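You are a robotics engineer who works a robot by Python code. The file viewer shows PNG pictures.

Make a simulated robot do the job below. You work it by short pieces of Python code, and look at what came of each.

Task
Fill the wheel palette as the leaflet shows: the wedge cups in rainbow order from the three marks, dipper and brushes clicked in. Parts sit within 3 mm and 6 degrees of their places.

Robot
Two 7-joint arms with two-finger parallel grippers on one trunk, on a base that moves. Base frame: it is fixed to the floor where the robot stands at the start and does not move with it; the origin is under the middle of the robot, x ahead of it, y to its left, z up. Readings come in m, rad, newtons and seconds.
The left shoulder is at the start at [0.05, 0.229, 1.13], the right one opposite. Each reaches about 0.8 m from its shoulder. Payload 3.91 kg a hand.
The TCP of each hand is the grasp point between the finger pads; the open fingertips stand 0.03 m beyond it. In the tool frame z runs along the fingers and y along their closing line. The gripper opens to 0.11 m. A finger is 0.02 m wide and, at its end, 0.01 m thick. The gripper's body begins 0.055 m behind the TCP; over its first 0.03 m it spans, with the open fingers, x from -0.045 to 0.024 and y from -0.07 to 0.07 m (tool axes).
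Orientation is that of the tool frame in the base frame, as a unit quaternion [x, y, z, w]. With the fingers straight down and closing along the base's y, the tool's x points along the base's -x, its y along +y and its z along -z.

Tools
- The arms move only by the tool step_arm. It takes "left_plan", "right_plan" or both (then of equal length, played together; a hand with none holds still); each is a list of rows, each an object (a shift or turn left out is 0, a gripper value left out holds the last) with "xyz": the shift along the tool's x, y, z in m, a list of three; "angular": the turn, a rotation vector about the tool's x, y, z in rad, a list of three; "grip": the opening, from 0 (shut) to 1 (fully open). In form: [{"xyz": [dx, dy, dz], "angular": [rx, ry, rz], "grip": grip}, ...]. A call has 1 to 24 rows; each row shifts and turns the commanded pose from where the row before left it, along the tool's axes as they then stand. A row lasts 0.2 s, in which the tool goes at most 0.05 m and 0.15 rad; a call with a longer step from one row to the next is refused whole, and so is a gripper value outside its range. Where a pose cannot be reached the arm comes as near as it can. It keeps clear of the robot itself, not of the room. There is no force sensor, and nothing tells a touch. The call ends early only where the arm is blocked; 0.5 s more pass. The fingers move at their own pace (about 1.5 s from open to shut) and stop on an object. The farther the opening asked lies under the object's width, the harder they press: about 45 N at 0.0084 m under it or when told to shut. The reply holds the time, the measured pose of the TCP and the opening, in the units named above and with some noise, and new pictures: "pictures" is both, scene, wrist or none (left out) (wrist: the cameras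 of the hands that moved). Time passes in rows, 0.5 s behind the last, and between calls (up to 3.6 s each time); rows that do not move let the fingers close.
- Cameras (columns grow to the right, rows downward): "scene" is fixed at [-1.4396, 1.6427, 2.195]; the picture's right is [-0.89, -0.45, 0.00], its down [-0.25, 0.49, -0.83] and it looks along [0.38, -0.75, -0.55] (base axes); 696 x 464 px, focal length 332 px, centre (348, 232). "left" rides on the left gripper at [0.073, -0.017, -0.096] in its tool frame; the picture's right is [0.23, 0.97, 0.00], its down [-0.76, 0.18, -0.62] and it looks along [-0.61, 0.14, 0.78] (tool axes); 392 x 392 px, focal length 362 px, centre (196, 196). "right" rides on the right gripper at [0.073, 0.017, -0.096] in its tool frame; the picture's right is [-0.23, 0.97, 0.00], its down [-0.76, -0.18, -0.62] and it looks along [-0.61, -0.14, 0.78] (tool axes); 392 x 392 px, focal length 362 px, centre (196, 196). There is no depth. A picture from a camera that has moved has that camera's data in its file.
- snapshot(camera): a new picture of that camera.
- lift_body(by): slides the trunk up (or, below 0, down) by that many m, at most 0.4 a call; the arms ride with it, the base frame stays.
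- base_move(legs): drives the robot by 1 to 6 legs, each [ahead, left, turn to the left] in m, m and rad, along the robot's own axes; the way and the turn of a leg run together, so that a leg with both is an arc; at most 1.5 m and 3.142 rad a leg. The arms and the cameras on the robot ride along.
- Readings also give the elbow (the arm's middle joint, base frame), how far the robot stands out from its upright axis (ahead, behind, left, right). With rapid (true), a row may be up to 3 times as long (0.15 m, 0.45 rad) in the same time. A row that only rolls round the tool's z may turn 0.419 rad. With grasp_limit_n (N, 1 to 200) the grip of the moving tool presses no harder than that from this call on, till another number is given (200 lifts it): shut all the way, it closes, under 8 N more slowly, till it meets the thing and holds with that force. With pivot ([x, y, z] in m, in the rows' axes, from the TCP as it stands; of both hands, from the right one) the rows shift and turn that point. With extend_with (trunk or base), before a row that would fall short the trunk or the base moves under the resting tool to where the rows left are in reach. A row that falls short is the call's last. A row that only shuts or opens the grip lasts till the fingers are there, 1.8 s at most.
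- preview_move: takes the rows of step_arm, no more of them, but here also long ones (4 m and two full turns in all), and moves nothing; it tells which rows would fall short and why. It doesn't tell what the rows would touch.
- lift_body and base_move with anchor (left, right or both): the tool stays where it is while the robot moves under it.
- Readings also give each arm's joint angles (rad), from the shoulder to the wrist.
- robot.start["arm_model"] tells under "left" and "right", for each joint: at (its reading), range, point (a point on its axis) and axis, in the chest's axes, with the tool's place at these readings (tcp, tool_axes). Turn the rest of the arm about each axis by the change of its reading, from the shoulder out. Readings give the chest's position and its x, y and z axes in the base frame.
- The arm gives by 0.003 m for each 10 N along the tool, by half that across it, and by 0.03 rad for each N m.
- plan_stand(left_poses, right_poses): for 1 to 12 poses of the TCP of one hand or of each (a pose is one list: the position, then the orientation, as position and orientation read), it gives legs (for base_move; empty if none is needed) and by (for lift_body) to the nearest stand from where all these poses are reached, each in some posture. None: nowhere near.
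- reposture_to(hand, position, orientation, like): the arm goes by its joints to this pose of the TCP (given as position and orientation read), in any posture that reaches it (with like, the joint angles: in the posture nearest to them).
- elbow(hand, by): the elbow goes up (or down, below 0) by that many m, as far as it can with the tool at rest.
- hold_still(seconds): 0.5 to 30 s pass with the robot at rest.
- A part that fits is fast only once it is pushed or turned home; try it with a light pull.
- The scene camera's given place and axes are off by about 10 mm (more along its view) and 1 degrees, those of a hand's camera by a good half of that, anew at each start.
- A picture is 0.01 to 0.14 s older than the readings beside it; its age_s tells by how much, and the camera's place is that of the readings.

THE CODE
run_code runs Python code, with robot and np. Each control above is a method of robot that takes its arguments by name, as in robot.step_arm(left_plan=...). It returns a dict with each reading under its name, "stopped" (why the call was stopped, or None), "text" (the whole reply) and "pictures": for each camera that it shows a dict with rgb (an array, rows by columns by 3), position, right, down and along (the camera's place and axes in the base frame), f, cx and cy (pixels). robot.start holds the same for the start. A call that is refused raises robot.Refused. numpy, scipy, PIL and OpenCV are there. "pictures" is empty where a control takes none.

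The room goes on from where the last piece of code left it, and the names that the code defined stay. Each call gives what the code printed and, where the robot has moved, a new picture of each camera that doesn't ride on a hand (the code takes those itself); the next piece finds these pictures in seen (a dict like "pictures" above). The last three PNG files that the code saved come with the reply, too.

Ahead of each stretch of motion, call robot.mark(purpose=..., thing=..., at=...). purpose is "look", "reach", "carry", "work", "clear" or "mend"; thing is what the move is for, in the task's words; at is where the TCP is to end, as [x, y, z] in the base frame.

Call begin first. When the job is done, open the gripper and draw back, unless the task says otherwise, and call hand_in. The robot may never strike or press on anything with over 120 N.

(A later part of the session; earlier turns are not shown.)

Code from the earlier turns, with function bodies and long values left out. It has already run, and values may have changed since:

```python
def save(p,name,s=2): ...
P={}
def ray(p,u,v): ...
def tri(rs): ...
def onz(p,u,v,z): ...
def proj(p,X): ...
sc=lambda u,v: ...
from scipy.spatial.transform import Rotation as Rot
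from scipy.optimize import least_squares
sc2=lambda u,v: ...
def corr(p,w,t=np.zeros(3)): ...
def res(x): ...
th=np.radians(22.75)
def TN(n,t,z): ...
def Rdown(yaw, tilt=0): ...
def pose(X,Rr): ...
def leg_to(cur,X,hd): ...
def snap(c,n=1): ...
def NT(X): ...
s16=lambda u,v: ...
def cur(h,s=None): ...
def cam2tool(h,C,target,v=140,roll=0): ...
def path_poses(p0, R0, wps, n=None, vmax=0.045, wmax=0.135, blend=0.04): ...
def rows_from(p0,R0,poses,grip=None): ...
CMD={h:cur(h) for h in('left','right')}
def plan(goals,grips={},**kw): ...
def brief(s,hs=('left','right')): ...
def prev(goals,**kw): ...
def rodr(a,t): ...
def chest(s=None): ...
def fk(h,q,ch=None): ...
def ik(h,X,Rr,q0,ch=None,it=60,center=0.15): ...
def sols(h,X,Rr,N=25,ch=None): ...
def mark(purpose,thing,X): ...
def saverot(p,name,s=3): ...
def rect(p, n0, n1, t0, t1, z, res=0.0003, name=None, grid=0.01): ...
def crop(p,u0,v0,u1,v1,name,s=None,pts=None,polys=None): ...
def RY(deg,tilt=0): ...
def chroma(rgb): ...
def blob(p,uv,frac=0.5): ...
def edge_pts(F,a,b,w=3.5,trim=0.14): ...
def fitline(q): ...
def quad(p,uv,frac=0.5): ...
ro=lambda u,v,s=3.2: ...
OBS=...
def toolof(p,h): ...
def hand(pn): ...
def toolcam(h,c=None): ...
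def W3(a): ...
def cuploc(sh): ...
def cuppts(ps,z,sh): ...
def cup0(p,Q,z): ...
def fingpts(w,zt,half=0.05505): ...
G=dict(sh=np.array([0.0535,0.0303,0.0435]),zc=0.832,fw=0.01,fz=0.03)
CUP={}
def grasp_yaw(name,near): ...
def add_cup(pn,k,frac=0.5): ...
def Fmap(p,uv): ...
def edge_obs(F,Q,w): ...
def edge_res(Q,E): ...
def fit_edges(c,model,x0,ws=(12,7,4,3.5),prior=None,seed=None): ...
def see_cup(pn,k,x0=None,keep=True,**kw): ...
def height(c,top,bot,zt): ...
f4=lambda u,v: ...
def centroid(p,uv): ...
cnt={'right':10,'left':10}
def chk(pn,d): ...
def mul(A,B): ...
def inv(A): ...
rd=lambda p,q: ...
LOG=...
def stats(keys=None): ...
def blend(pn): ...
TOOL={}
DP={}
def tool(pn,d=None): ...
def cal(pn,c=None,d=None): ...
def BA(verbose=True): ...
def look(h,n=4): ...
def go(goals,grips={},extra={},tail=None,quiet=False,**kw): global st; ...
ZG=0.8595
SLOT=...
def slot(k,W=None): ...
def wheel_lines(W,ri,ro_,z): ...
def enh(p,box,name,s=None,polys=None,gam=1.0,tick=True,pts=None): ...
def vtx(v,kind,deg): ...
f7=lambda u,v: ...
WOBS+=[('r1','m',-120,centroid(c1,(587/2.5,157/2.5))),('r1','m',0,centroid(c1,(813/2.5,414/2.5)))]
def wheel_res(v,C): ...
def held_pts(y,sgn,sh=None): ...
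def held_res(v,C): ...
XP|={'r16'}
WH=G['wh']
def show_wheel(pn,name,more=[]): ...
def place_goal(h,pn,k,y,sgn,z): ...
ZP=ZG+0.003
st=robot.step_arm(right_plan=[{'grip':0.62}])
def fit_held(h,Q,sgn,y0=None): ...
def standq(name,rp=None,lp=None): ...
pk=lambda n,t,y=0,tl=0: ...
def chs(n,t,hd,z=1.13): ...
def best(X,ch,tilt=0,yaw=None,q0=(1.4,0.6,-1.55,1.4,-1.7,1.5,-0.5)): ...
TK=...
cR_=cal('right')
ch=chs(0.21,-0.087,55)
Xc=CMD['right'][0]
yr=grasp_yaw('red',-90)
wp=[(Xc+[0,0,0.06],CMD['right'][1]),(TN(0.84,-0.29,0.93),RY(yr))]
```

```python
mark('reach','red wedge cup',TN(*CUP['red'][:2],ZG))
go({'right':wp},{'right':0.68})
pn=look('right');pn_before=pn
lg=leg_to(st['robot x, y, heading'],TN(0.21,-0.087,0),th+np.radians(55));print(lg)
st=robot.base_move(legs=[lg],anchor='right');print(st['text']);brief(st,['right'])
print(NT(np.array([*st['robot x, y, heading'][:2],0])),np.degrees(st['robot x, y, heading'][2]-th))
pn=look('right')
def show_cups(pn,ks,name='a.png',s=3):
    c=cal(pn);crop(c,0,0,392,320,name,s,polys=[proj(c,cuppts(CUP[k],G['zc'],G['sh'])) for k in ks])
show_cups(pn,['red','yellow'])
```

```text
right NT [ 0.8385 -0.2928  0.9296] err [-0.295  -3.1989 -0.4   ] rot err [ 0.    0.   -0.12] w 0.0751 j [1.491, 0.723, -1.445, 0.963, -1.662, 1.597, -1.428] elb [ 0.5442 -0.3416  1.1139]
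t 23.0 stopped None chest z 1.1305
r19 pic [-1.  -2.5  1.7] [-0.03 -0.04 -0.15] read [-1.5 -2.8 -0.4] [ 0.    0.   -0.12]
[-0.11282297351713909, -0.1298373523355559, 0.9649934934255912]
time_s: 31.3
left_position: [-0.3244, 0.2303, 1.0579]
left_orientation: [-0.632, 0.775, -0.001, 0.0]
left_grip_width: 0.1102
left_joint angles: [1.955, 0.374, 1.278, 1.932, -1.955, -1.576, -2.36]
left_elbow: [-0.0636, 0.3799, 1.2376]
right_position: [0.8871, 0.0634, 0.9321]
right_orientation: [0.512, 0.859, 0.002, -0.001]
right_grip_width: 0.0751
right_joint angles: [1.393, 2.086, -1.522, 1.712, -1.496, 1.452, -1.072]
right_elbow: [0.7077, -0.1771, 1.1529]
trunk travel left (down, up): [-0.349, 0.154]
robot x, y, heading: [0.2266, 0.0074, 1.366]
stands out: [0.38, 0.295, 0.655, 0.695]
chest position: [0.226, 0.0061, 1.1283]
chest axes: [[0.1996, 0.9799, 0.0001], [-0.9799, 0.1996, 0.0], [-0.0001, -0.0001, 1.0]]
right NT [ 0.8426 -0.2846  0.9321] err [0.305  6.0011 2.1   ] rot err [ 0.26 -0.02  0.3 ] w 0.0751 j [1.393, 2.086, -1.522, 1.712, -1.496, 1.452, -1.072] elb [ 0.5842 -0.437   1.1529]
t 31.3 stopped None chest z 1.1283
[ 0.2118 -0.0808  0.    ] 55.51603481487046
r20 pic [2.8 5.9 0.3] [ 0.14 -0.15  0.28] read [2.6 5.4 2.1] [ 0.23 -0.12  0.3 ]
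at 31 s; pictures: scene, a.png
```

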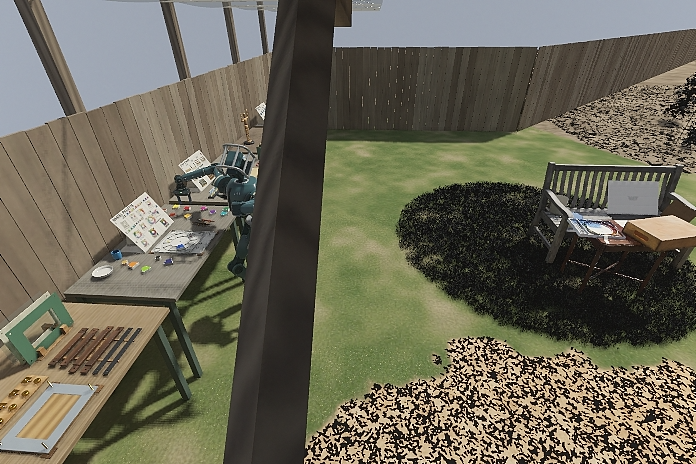

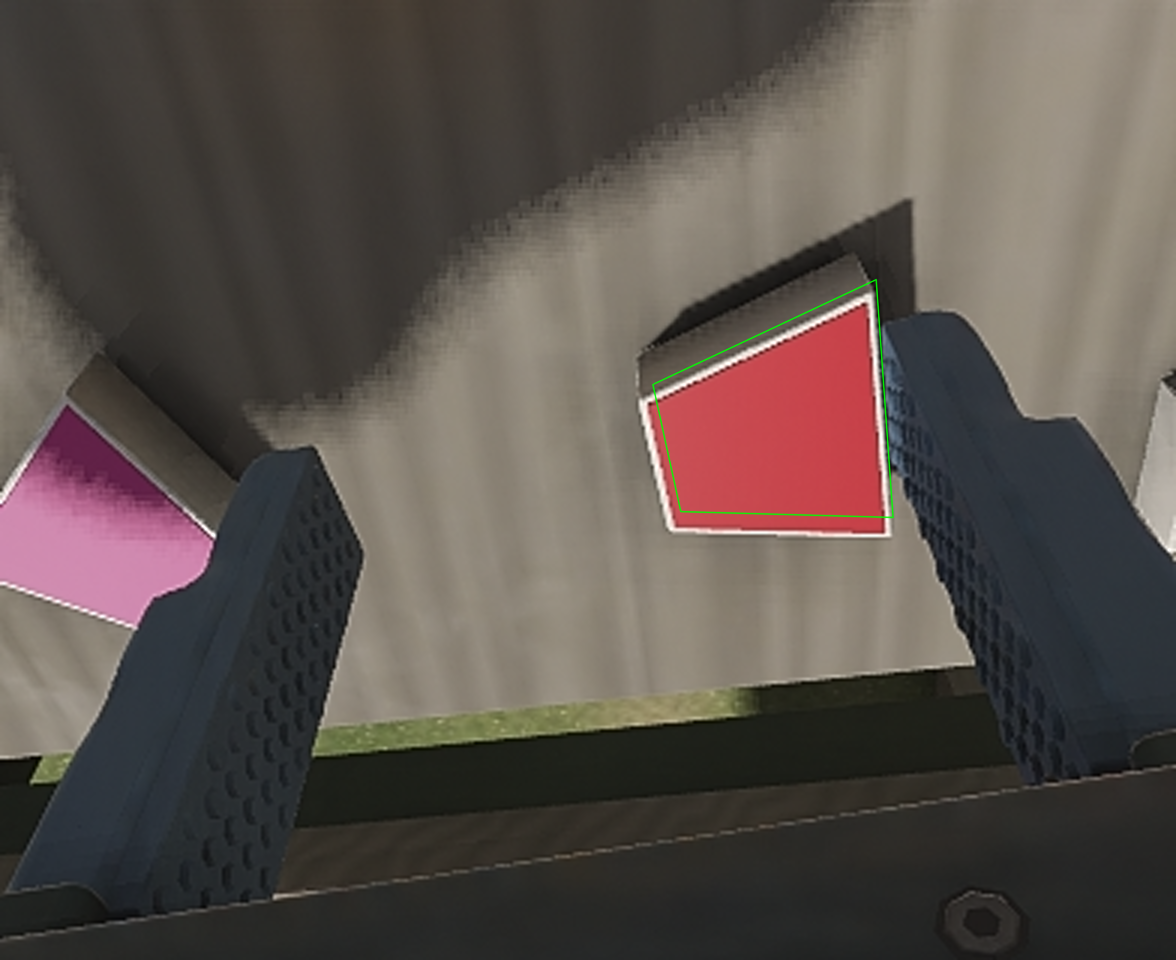

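```python
LOG['r20'].pop('cmd');TOOL.pop('r20',None);CMD['right']=blend('r20')
def look(h='right',n=4,wc=1.0):
    cnt[h]+=1;pn=h[0]+str(cnt[h]);P[pn]=snap(h,n);LOG[pn]=dict(cmd=CMD[h],read=cur(h),w=st[h+'_grip_width'],wc=wc);stats([pn])
    if wc==0:LOG[pn].pop('cmd')
    if wc<=1.5:CMD[h]=blend(pn)
    return pn
def blend(pn):
    d=LOG.get(pn,{});a=toolof(P[pn],hand(pn));src=[(a,1.0,1.0)]
    if 'read' in d:src.append((d['read'],1.0,1.0))
    if 'cmd' in d:src.append((d['cmd'],d.get('wc',2.0),d.get('wc',2.0)/2))
    Xp=sum(s[0][0]*s[1] for s in src)/sum(s[1] for s in src)
    w=sum((s[0][1]*a[1].inv()).as_rotvec()*s[2] for s in src)/sum(s[2] for s in src)
    return Xp,Rot.from_rotvec(w)*a[1]
see_cup('r19','red',keep=False);see_cup('r20','red',keep=False)
CUP['magenta']=np.array([0.722,-0.325,np.radians(-50)])
rect(cal('r20'),0.66,0.92,-0.42,-0.24,G['zc'],name='b.png');
yr=grasp_yaw('red',-90)
go({'right':[(TN(*CUP['red'][:2],0.887),RY(yr))]},vmax=0.03)
pn=look(wc=2);show_cups(pn,['red']);q=see_cup(pn,'red',keep=False)
```

```text
edges [11 48 25 41] rms 0.19 out 2
r19 red [ 0.8718 -0.3243] 5.7 moved [0.4177 0.162 ] 0.3
  edges [44 46 24 40] rms 0.17 out 0
r20 red [ 0.8714 -0.3261] 5.4 moved [-0.3543 -1.7869] -0.3
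right NT [ 0.8706 -0.3251  0.8866] err [-1.1143  0.6121 -0.4   ] rot err [ 0.26 -0.02  0.24] w 0.0751 j [1.386, 2.035, -1.667, 1.51, -1.466, 1.314, -1.241] elb [ 0.5974 -0.4311  1.1466]
t 33.1 stopped None chest z 1.1283
r21 pic [-1.5  1.6 -0.8] [ 0.16 -0.04  0.25] read [-0.8  1.  -0.4] [ 0.23 -0.12  0.24]
  edges [63 62 35 53] rms 0.16 out 0
r21 red [ 0.8716 -0.3255] 5.3 moved [0.2239 0.5842] -0.1
at 33 s; pictures: scene, b.png, a.png
```

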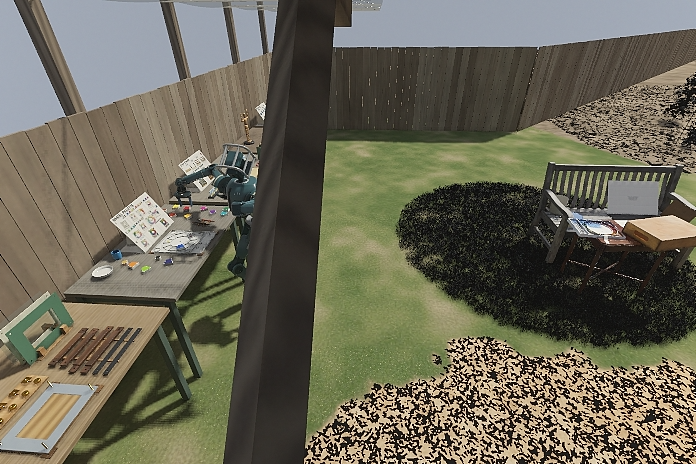

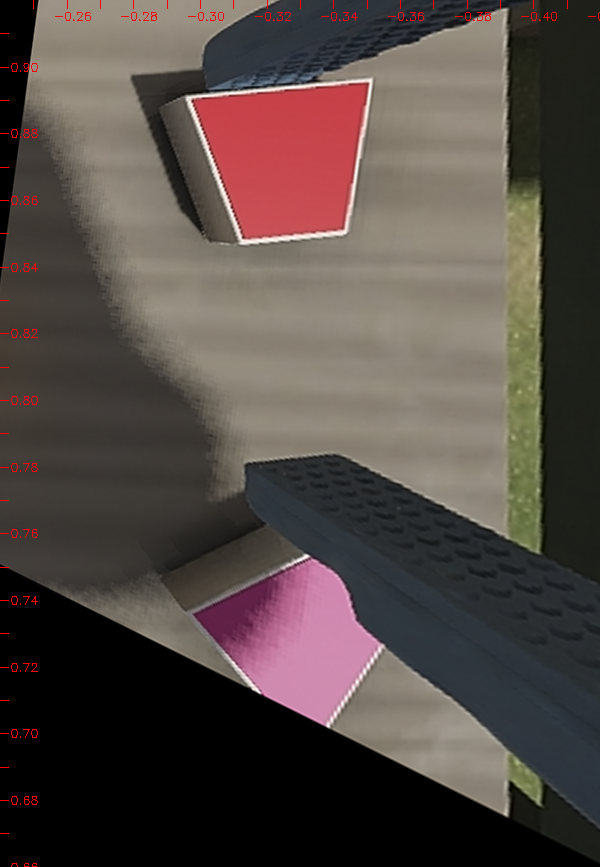

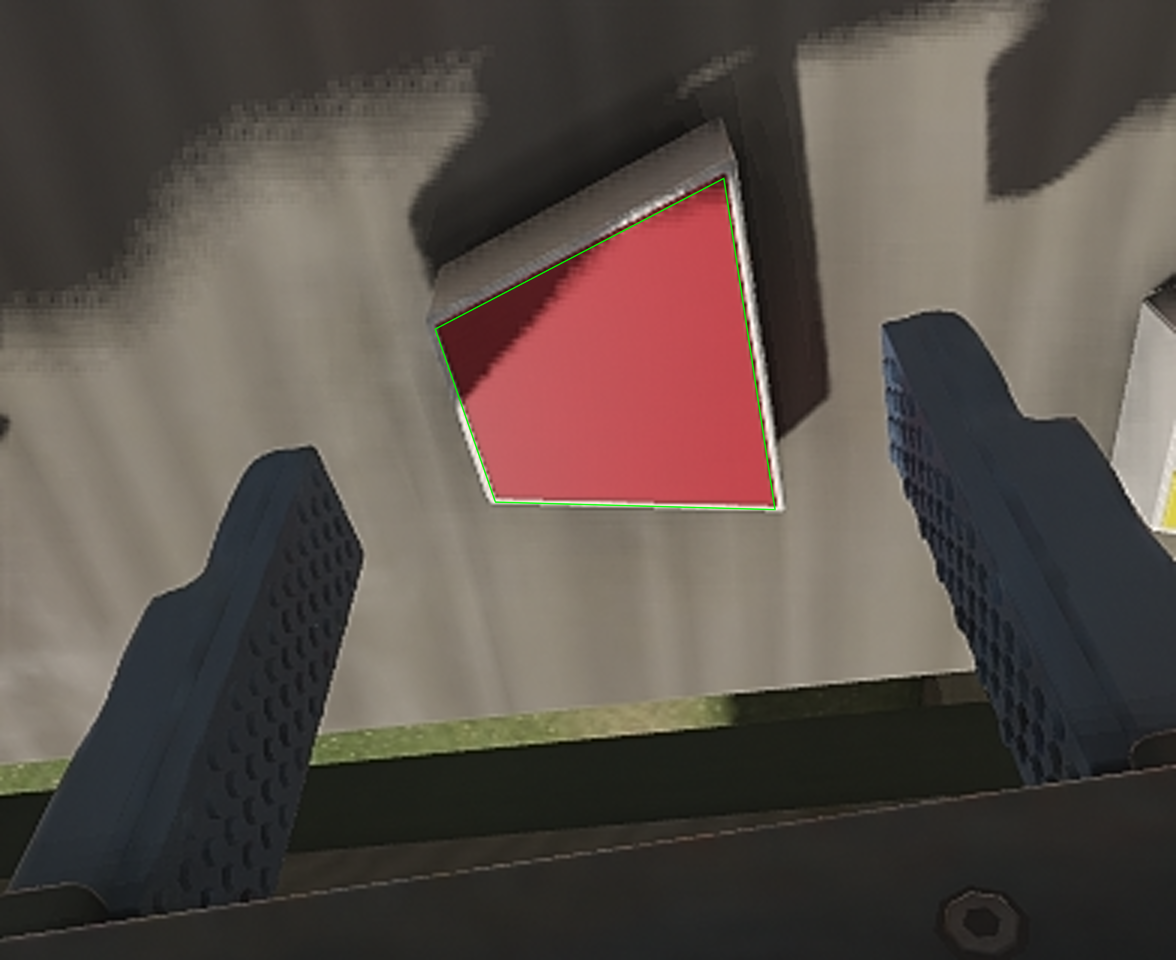

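```python
def yaw_of(Rr):
    d=NT(Rr.apply([-1,0,0]));return np.degrees(np.arctan2(d[1],d[0]))
def off(pn):  # what to add to a world pose to get the command for it
    Xp,Rt=tool(pn);return CMD['right'][0]-Xp,CMD['right'][1]*Rot.from_matrix(Rt).inv()
HELD={}
def grab(k,pn,thing):
    y=grasp_yaw(k,yaw_of(CMD['right'][1]));dX,dR=off(pn)
    go({'right':[(TN(*CUP[k][:2],ZG)+dX,dR*RY(y))]},vmax=0.015,tail={'right':[{'grip':0.0}]},extra=dict(grasp_limit_n=20))
    pn=look(wc=2);sgn=1 if np.cos(CUP[k][2]-np.radians(y+90))>0 else -1
    assert 0.043<st['right_grip_width']<0.048
    return held(k,pn,sgn)
def held(k,pn,sgn=None):
    sgn=sgn or HELD[k]['sgn'];c=dict(toolcam('right'),rgb=P[pn]['rgb'])
    y0=HELD[k]['y'] if k in HELD else np.array([0,0,0.0195,0,0,0])
    y,E=fit_edges(c,lambda y:held_pts(y,sgn),y0,prior=lambda y:y[4:]/0.01)
    print('held',k,sgn,'xyz',(y[:3]*1000).round(2),'yaw,rx,ry',np.degrees(y[3:]).round(2))
    HELD[k]=dict(y=y,sgn=sgn,Q=proj(c,held_pts(y,sgn)),zg=tool(pn)[0][2] if k not in HELD else HELD[k]['zg']);return pn
def turn_path(pts,y0,y1,fr):
    return [(X,RY(y0+(y1-y0)*f)) for X,f in zip(pts,fr)]
def carry(k,thing,dyaw=None,via=[],zh=0.884,dry=False):
    X0=NT(CMD['right'][0]);y0=yaw_of(CMD['right'][1]);s=slot(k)
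    d=(np.degrees(s[2])-HELD[k]['sgn']*90-y0+180)%360-180
    if dyaw is not None:d+=360*np.round((dyaw-d)/360)
    tg=np.array(via[0] if via else s[:2]);u=(tg-X0[:2])/np.linalg.norm(tg-X0[:2])
    fm=np.array(via[-1] if via else X0[:2]);u2=(s[:2]-fm)/np.linalg.norm(s[:2]-fm)
    pts=[TN(*(X0[:2]+0.008*u),ZG+0.05)]+[TN(*a,0.92) for a in via]+([] if via else [TN(*(X0[:2]+s[:2])/2,0.92)])+[TN(*(s[:2]-0.02*u2),0.915),TN(*s[:2],zh)]
    ds=np.cumsum([np.linalg.norm(b-a) for a,b in zip([CMD['right'][0]]+pts,pts)]);fr=np.clip((ds-0.04)/(ds[-1]-0.06),0,1)
    wp=turn_path(pts,y0,y0+d,fr);print('turn',round(d))
    pl=plan({'right':wp},wmax=0.14);t=robot.preview_move(right_plan=pl['right_plan'][:24])['text'];print(len(pl['right_plan']),t)
    if dry or 'every row' not in t:return None
    mark('carry',thing,TN(*s[:2],ZP))
    go({'right':wp},wmax=0.14)
    pn=look(n=6);held(k,pn);show_wheel(pn,'a.png',[HELD[k]['Q']]);return pn
def show_wheel(pn,name,more=[]):
    c=cal(pn);s=4
    crop(c,0,0,392,290,name,s,polys=[proj(c,l) for l in wheel_lines(WH,G['ri'],G['ro'],G['zw']) if ((l-c['position'])@c['along']).min()>0.03]+more)
ZP=ZG+0.0035
pn=grab('red',pn,'red wedge cup')
pn=carry('red','red wedge cup')
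crop(P[pn],0,0,392,290,'b.png',4)
```

```text
right NT [ 0.8731 -0.3244  0.859 ] err [ 0.1334  1.9566 -0.8047] rot err [-0.13 -0.23 -0.01] w 0.0459 j [1.408, 2.004, -1.758, 1.484, -1.475, 1.246, -1.23] elb [ 0.6034 -0.4244  1.1472]
t 36.3 stopped None chest z 1.1287
r22 pic [-2.1  1.7  0.8] [-0.06 -0.18 -0.01] read [ 0.9  1.8 -0.8] [-0.21 -0.16 -0.01]
  edges [60 70  7 60] rms 0.09 out 0
held red 1 xyz [-0.73 -0.06 21.17] yaw,rx,ry [-0.01  0.42  0.14]
turn -125
18 every row is in reach
right NT [0.6418 0.0798 0.8854] err [-0.7862  1.218   1.4   ] rot err [0.   0.   0.21] w 0.0459 j [1.328, 1.14, -1.482, 2.122, -1.726, 1.513, 2.477] elb [ 0.7357 -0.2029  1.0975]
t 40.3 stopped None chest z 1.1286
r23 pic [-1.3  3.3  1.6] [-0.14  0.11  0.15] read [-0.3  1.4  1.4] [0.   0.   0.21]
  edges [68 70 30 60] rms 0.16 out 0
held red 1 xyz [-0.21  0.03 20.37] yaw,rx,ry [-0.13 -0.46  0.59]
at 40 s; pictures: scene, a.png, b.png
```

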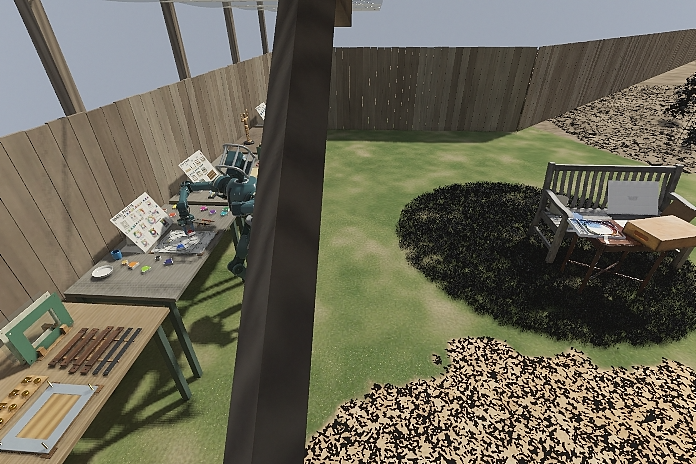

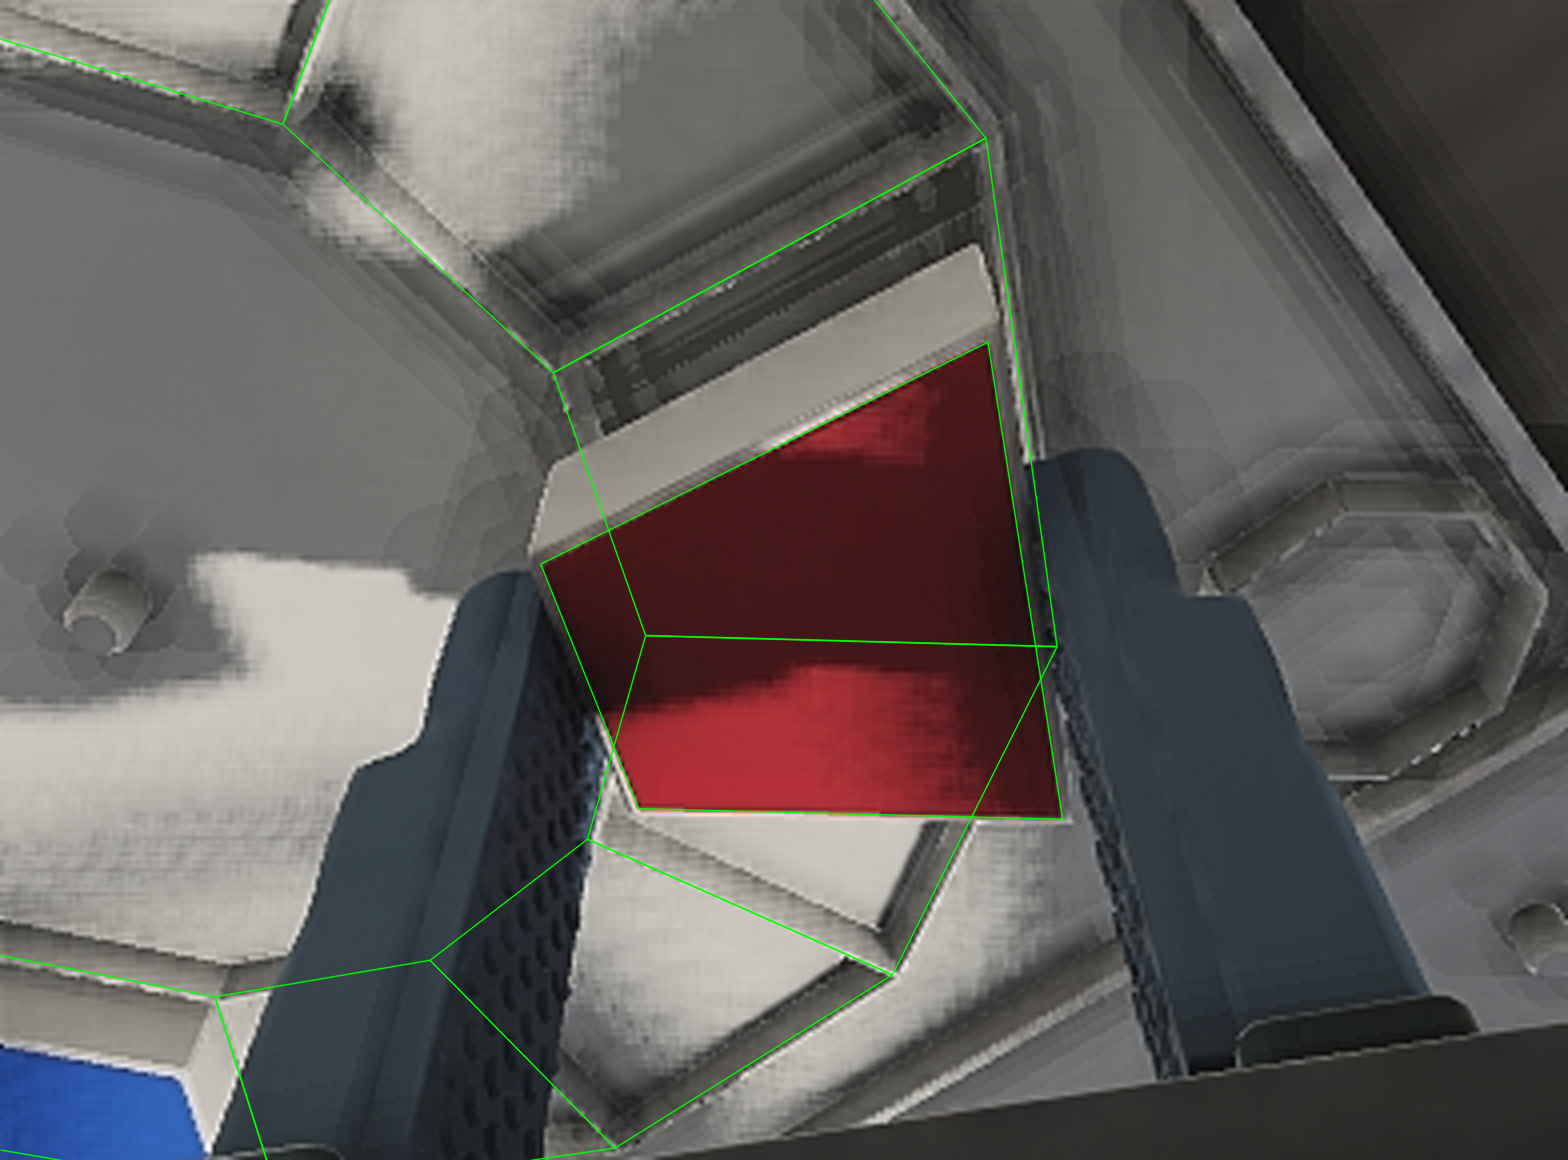

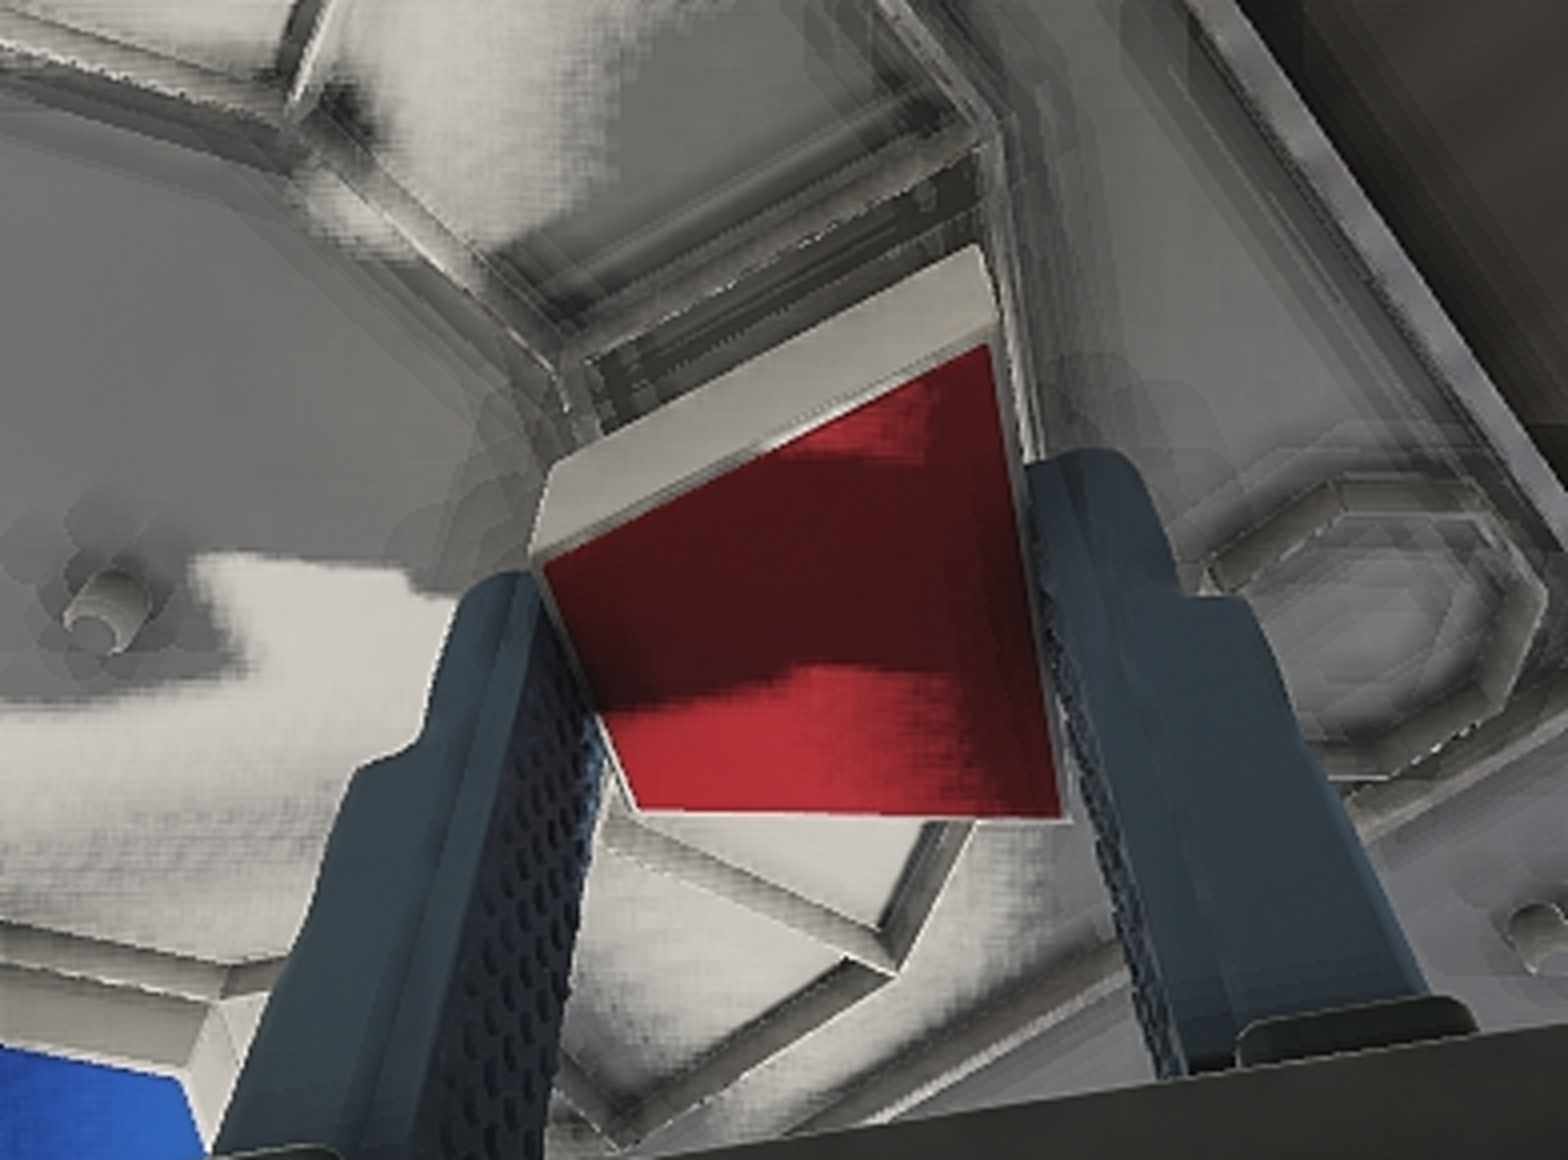

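```python
def fix(pn,obs,s=4,org=(0,0),cups=[]):
    ob=[(k,dg,np.array(uv)/s+org) for k,dg,uv in obs]
    WOBS[:]=[w for w in WOBS if w[0]!=pn]+[(pn,k,dg,uv) for k,dg,uv in ob];XP.add(pn)
    def f(d):
        c=cal(pn,None,d)
        return np.r_[np.concatenate([(proj(c,vtx(G,k,dg))-uv)/0.5 for k,dg,uv in ob]),d[:3]/0.0009,d[3:]/0.0013]
    o=least_squares(f,np.zeros(6),x_scale=0.001,loss='soft_l1',f_scale=2);DP[pn]=o.x
    print('pose fix',(NT(o.x[:3])*1000).round(2),np.degrees(o.x[3:]).round(2),'res px',(o.fun[:-6]*0.5).round(1))
fix(pn,[('i',-75,(290,118)),('i',-105,(560,372)),('o',-105,(995,135)),('o',-165,(897,973)),('i',135,(222,1000)),('o',165,(620,1150))])
OBS.append(('r21','red',quad(cal('r21'),(215,130))))
v=BA(False);WH=G['wh'];RM=(G['ri']+G['ro'])/2
held('red',pn)
def lower(k,pn):
    H=HELD[k];Xp,Rt=tool(pn)
    zp=ZP+(H['y'][2]-0.0198)+(CMD['right'][0][2]-Xp[2])
    gq=place_goal('right',pn,k,H['y'],H['sgn'],zp);print('z cmd',zp)
    go({'right':[(gq[0]+[0,0,0.012],gq[1]),gq]},vmax=0.008,blend=0.003)
    p2=look(wc=3);y0=H['y'].copy();Q0=H['Q'].copy();held(k,p2);print('slip px',np.abs(H['Q']-Q0).max().round(1));show_wheel(p2,'a.png',[Q0]);return p2
pn=lower('red',pn)
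```

```text
pose fix [ 0.29  0.91 -0.35] [-0.02 -0.01 -0.02] res px [-0.1  0.8  0.1 -0.3  0.  -0.   0.4  0.5 -0.7 -0.7 -0.  -0.3]
left [-0.  0. -0. -0. -0. -0.] +- [4. 4. 4. 8. 8. 8.]
right [ 3.2 -0.7 -1.5  4.7 -7.   5.5] +- [0.3 0.3 0.7 1.6 1.7 1.6]
sh [0.0538 0.0305 0.0432] [0.19 0.13 0.15]
zc [0.8392] [0.97]
fw [0.0095] [0.14]
fz [0.0299] [0.69]
wh [0.6871 0.1566 0.0013] [0.46 0.42 1.91]
ri [0.0658] [0.22]
ro [0.1155] [0.36]
zw [0.829] [1.]
zf [0.8229] [1.29]
rm [0.0912] [0.46]
h_blue [ 0.     -0.0001  0.0196 -0.0022] [0.37 0.14 0.87 2.28]
r21red:26.7 r16o165:1.9
  edges [68 70 30 60] rms 0.17 out 0
held red 1 xyz [-0.35 -0.04 20.58] yaw,rx,ry [-0.12 -0.49  0.64]
cup off slot by [-0.4  2.6] mm 0.22 deg; top z [0.8641 0.8647 0.8641 0.8638]
z cmd 0.8640047974177354
right NT [0.6434 0.0771 0.864 ] err [ 1.4051  0.2763 -0.0048] rot err [-0.04 -0.01 -0.17] w 0.0459 j [1.283, 1.143, -1.503, 2.112, -1.772, 1.466, 2.475] elb [ 0.734  -0.2033  1.0863]
t 41.3 stopped None chest z 1.1286
r24 pic [-0.6  0.8  1.2] [-0.03  0.15 -0.33] read [ 1.4 -0.3 -0. ] [-0.04  0.01 -0.17]
  edges [68 71 37 60] rms 0.15 out 0
held red 1 xyz [-0.17  0.02 20.34] yaw,rx,ry [-0.32 -0.37  0.68]
slip px 0.0
at 41 s; pictures: scene, a.png
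```

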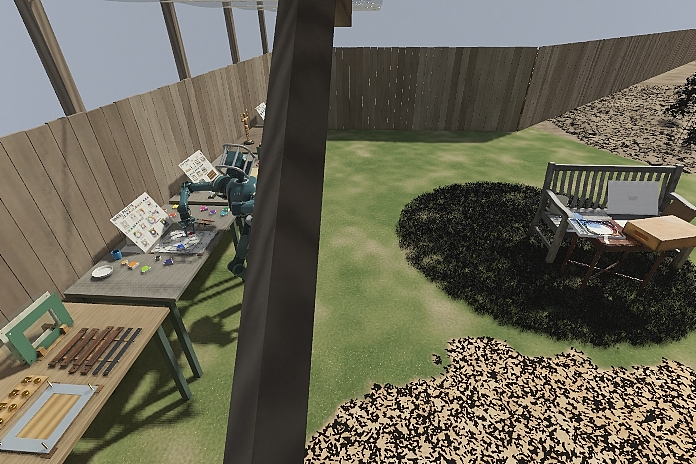

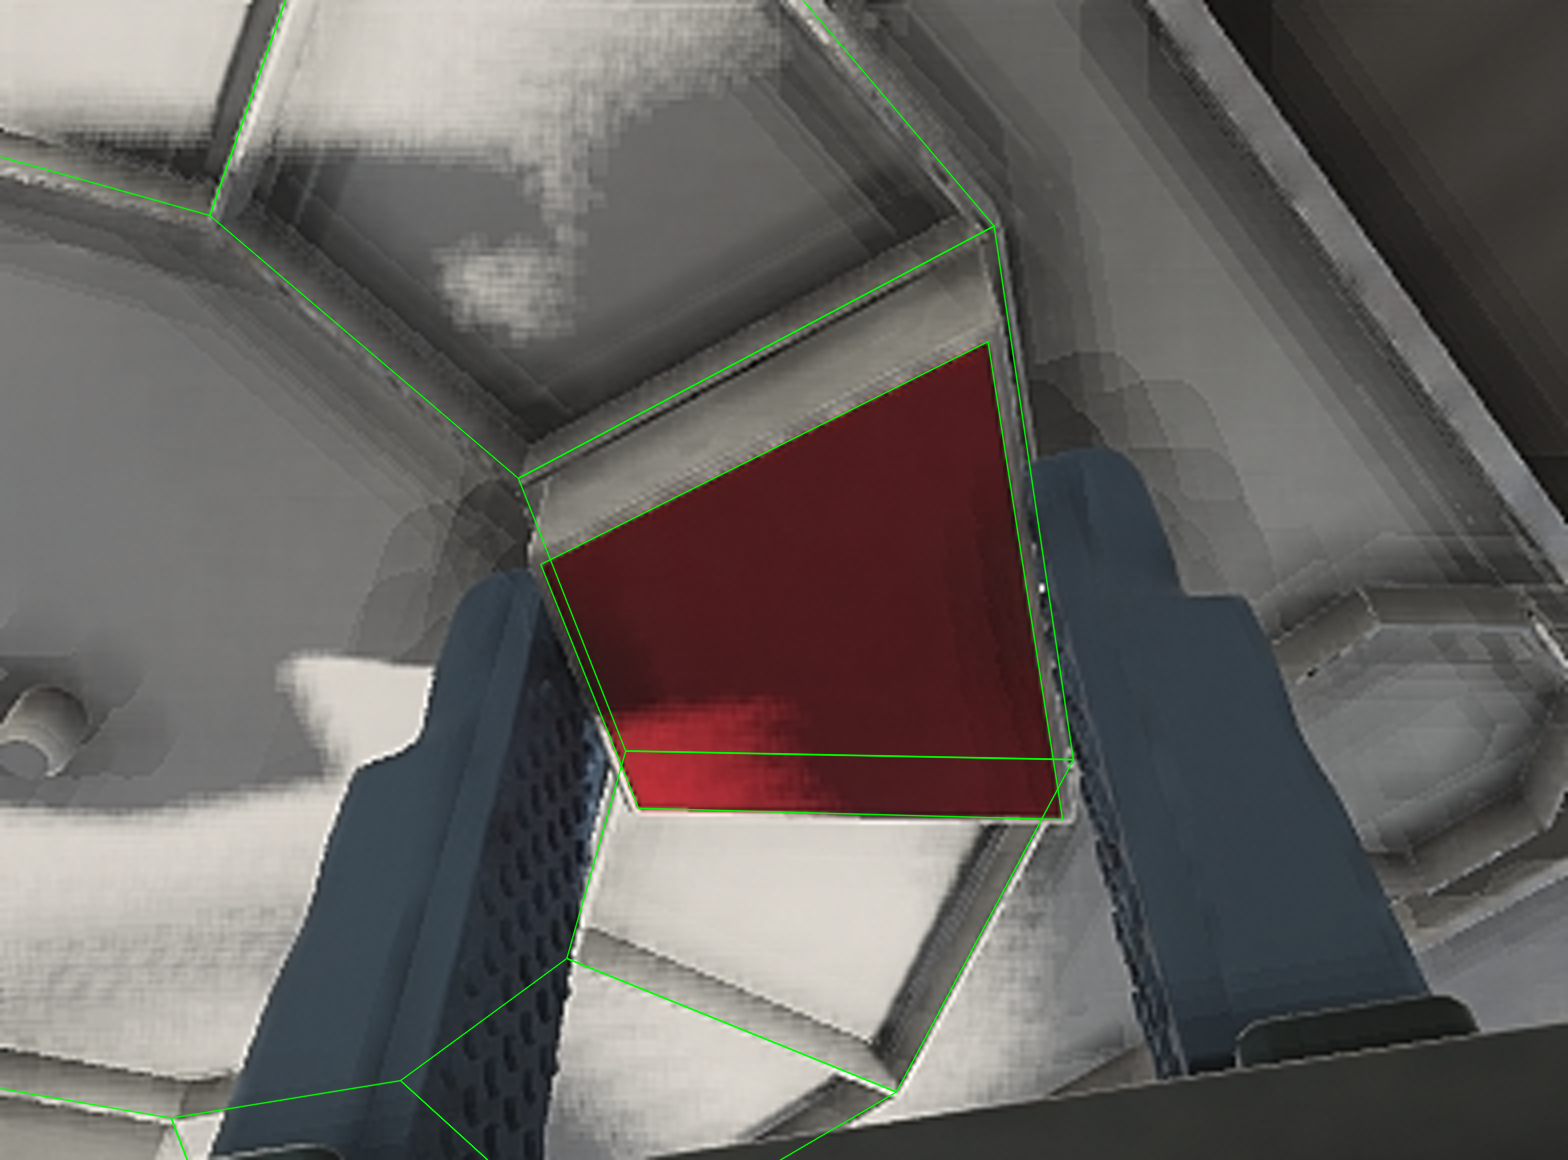

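```python
OBS[:]=[o for o in OBS if o[:2]!=('r21','red')]
v=BA(False);WH=G['wh'];RM=(G['ri']+G['ro'])/2
DONE={}
def release(k,thing):
    global st
    mark('clear',thing,CMD['right'][0]+[0,0,0.05])
    st=robot.step_arm(right_plan=[{'grip':0.53}])
    p2=look(wc=3);H=HELD[k];y0=H['y'].copy();Q0=H['Q'].copy();held(k,p2);print('shift px',np.abs(H['Q']-Q0).max().round(1))
    Xp,Rt=tool(p2);W=NT(held_pts(H['y'],H['sgn'])@Rt.T+Xp);print('rest: off slot',((W.mean(0)[:2]-slot(k)[:2])*1000).round(1),'top z',W[:,2]);DONE[k]=p2
    assert abs(H['y'][2]-y0[2])<0.004 and np.abs(H['y'][4:]).max()<0.04
    return p2
def reach(k,thing,y,via=[],zh=0.887,grip=0.68,X=None,R1=None,zt=0.92,dry=False):
    X0=NT(CMD['right'][0]);y0=yaw_of(CMD['right'][1]);s=CUP[k][:2] if X is None else X
    y0+=360*np.round((YC-y0)/360)
    fm=np.array(via[-1] if via else X0[:2]);u2=(s-fm)/np.linalg.norm(s-fm)
    pts=[TN(*X0[:2],X0[2]+0.045)]+[TN(*a,zt) for a in via]+([] if via else [TN(*(X0[:2]+s)/2,zt)])+[TN(*(s-0.02*u2),zt-0.005),TN(*s,zh)]
    ds=np.cumsum([np.linalg.norm(b-a) for a,b in zip([CMD['right'][0]]+pts,pts)]);fr=np.clip((ds-0.04)/(ds[-1]-0.06),0,1)
    wp=turn_path(pts,y0,y,fr);print('turn',round(y-y0))
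    pl=plan({'right':wp},wmax=0.14)['right_plan'];t=robot.preview_move(right_plan=pl[:24])['text'];print(len(pl),t)
    if dry or 'every row' not in t:return None
    mark('reach',thing,TN(*s,ZG));pl[2]['grip']=grip
    run(pl,wp[-1]);return look()
def run(pl,end,**extra):
    global st
    for i in range(0,len(pl),24):
        st=robot.step_arm(right_plan=pl[i:i+24],**extra)
        if st['stopped']:print(st['text']);raise RuntimeError('stopped')
    CMD['right']=end;brief(st,['right'])
pn=release('red','red wedge cup')
YC=-210
pn=reach('yellow','yellow wedge cup',grasp_yaw('yellow',-90),via=[(0.82,-0.21)])
show_cups(pn,['yellow']);q=see_cup(pn,'yellow',keep=False)
```

```text
left [ 0. -0.  0.  0.  0. -0.] +- [4. 4. 4. 8. 8. 8.]
right [ 3.2 -0.7 -1.5  4.7 -6.9  4.9] +- [0.3 0.4 0.7 1.7 1.8 2. ]
sh [0.0536 0.0305 0.0432] [0.28 0.18 0.21]
zc [0.8396] [1.12]
fw [0.0095] [0.14]
fz [0.0299] [0.69]
wh [0.6871 0.1567 0.0018] [0.47 0.43 2.2 ]
ri [0.0658] [0.22]
ro [0.1155] [0.37]
zw [0.829] [1.]
zf [0.8229] [1.3]
rm [0.0912] [0.46]
h_blue [ 0.0002 -0.0001  0.0194 -0.0025] [0.46 0.14 0.97 2.44]
r16o165:1.9
r25 pic [ 0.4  0.4 -0.8] [ 0.05  0.08 -0.36] read [ 1.5 -0.8 -1.1] [-0.04  0.01 -0.17]
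  edges [68 71 38 60] rms 0.13 out 0
held red 1 xyz [-0.48 -0.18 19.63] yaw,rx,ry [-0.19  0.09  0.1 ]
shift px 0.0
rest: off slot [ 0.3 -0.7] top z [0.8432 0.8438 0.8433 0.8429]
turn 121
18 every row is in reach
right NT [ 0.9818 -0.3468  0.8869] err [ 2.1394 -0.1651 -0.1   ] rot err [0.16 0.03 0.02] w 0.075 j [1.292, 1.641, -1.58, 0.747, -1.342, 1.389, -1.522] elb [ 0.6841 -0.344   1.1261]
t 45.9 stopped None chest z 1.1251
r26 pic [1.6 0.2 0.7] [ 0.12 -0.11 -0.  ] read [ 1.9 -1.  -0.1] [ 0.16 -0.03  0.02]
  edges [62 61 34 52] rms 0.16 out 0
r26 yellow [ 0.9797 -0.3476] -0.1 moved [-0.1049 -1.7429] -0.7
at 46 s; pictures: scene, a.png
```

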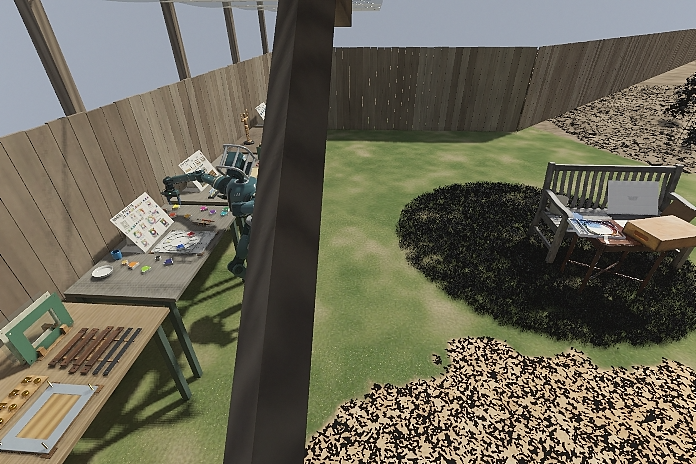

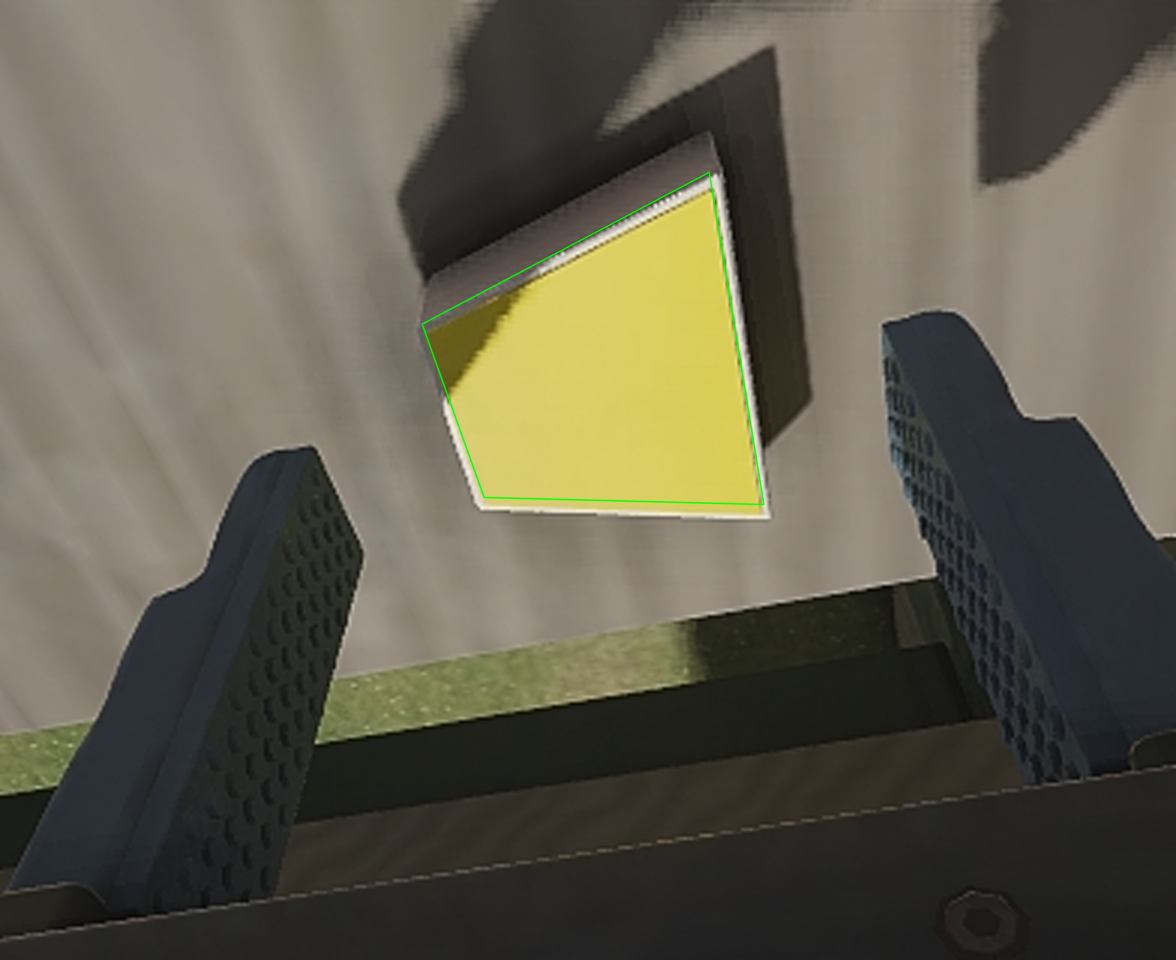

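```python
def lower(k,pn):
    H=HELD[k];Xp,Rt=tool(pn)
    zp=ZP+(H['y'][2]-0.0198)+(CMD['right'][0][2]-Xp[2])
    gq=place_goal('right',pn,k,H['y'],H['sgn'],zp);print('z cmd',round(zp,4))
    go({'right':[(gq[0]+[0,0,0.012],gq[1]),gq]},vmax=0.008,blend=0.003)
    p2=look(wc=3);held(k,p2);sl=np.abs(HELD[k]['Q']-H['Q']).max();print('slip px',sl.round(1));show_wheel(p2,'a.png',[H['Q']])
    dz=tool(p2)[0][2]-zp;return p2,(sl<2 and dz<0.0018)
def release(k,thing):
    global st
    mark('clear',thing,CMD['right'][0]+[0,0,0.05])
    st=robot.step_arm(right_plan=[{'grip':0.53}])
    p2=look(wc=3);H0=HELD[k];held(k,p2);H=HELD[k];print('shift px',np.abs(H['Q']-H0['Q']).max().round(1))
    Xp,Rt=tool(p2);W=NT(held_pts(H['y'],H['sgn'])@Rt.T+Xp);print('rest: off slot',((W.mean(0)[:2]-slot(k)[:2])*1000).round(1),'top z',W[:,2]);DONE[k]=p2
    show_wheel(p2,'rel.png',[H0['Q']])
    assert W[:,2].mean()<0.8462 and np.abs(H['y'][4:]).max()<0.04
    return p2
pn=grab('yellow',pn,'yellow wedge cup')
pn=carry('yellow','yellow wedge cup',via=[(0.80,-0.16)])
crop(P[pn],0,0,392,290,'b.png',4)
```

```text
right NT [ 0.979  -0.3499  0.8561] err [ 0.1621 -2.4172 -3.4   ] rot err [-0.13  0.22  0.01] w 0.0458 j [1.223, 1.611, -1.667, 0.714, -1.218, 1.302, -1.543] elb [ 0.6883 -0.3404  1.1235]
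t 48.8 stopped None chest z 1.125
r27 pic [-1.7 -1.8 -2.2] [-0.09  0.29 -0.08] read [-0.8 -2.3 -3.4] [-0.03  0.25  0.01]
  edges [70 72 15 61] rms 0.11 out 0
held yellow 1 xyz [ 1.63 -0.11 17.57] yaw,rx,ry [-0.07 -0.16  0.06]
turn 0
16 every row is in reach
right NT [0.7786 0.1572 0.8834] err [ 0.6199  0.696  -0.6   ] rot err [-0.29  0.19 -0.17] w 0.0458 j [1.372, 0.932, -1.456, 1.456, -1.677, 1.515, -0.079] elb [ 0.735  -0.1373  1.0906]
t 52.4 stopped None chest z 1.1298
r28 pic [-0.   0.9 -1.1] [-0.09  0.31 -0.29] read [ 0.8  0.4 -0.6] [-0.19  0.29 -0.17]
  edges [70 72 16 61] rms 0.14 out 0
held yellow 1 xyz [ 1.77 -0.11 17.46] yaw,rx,ry [-0.05 -0.06  0.02]
at 52 s; pictures: scene, a.png, b.png
```

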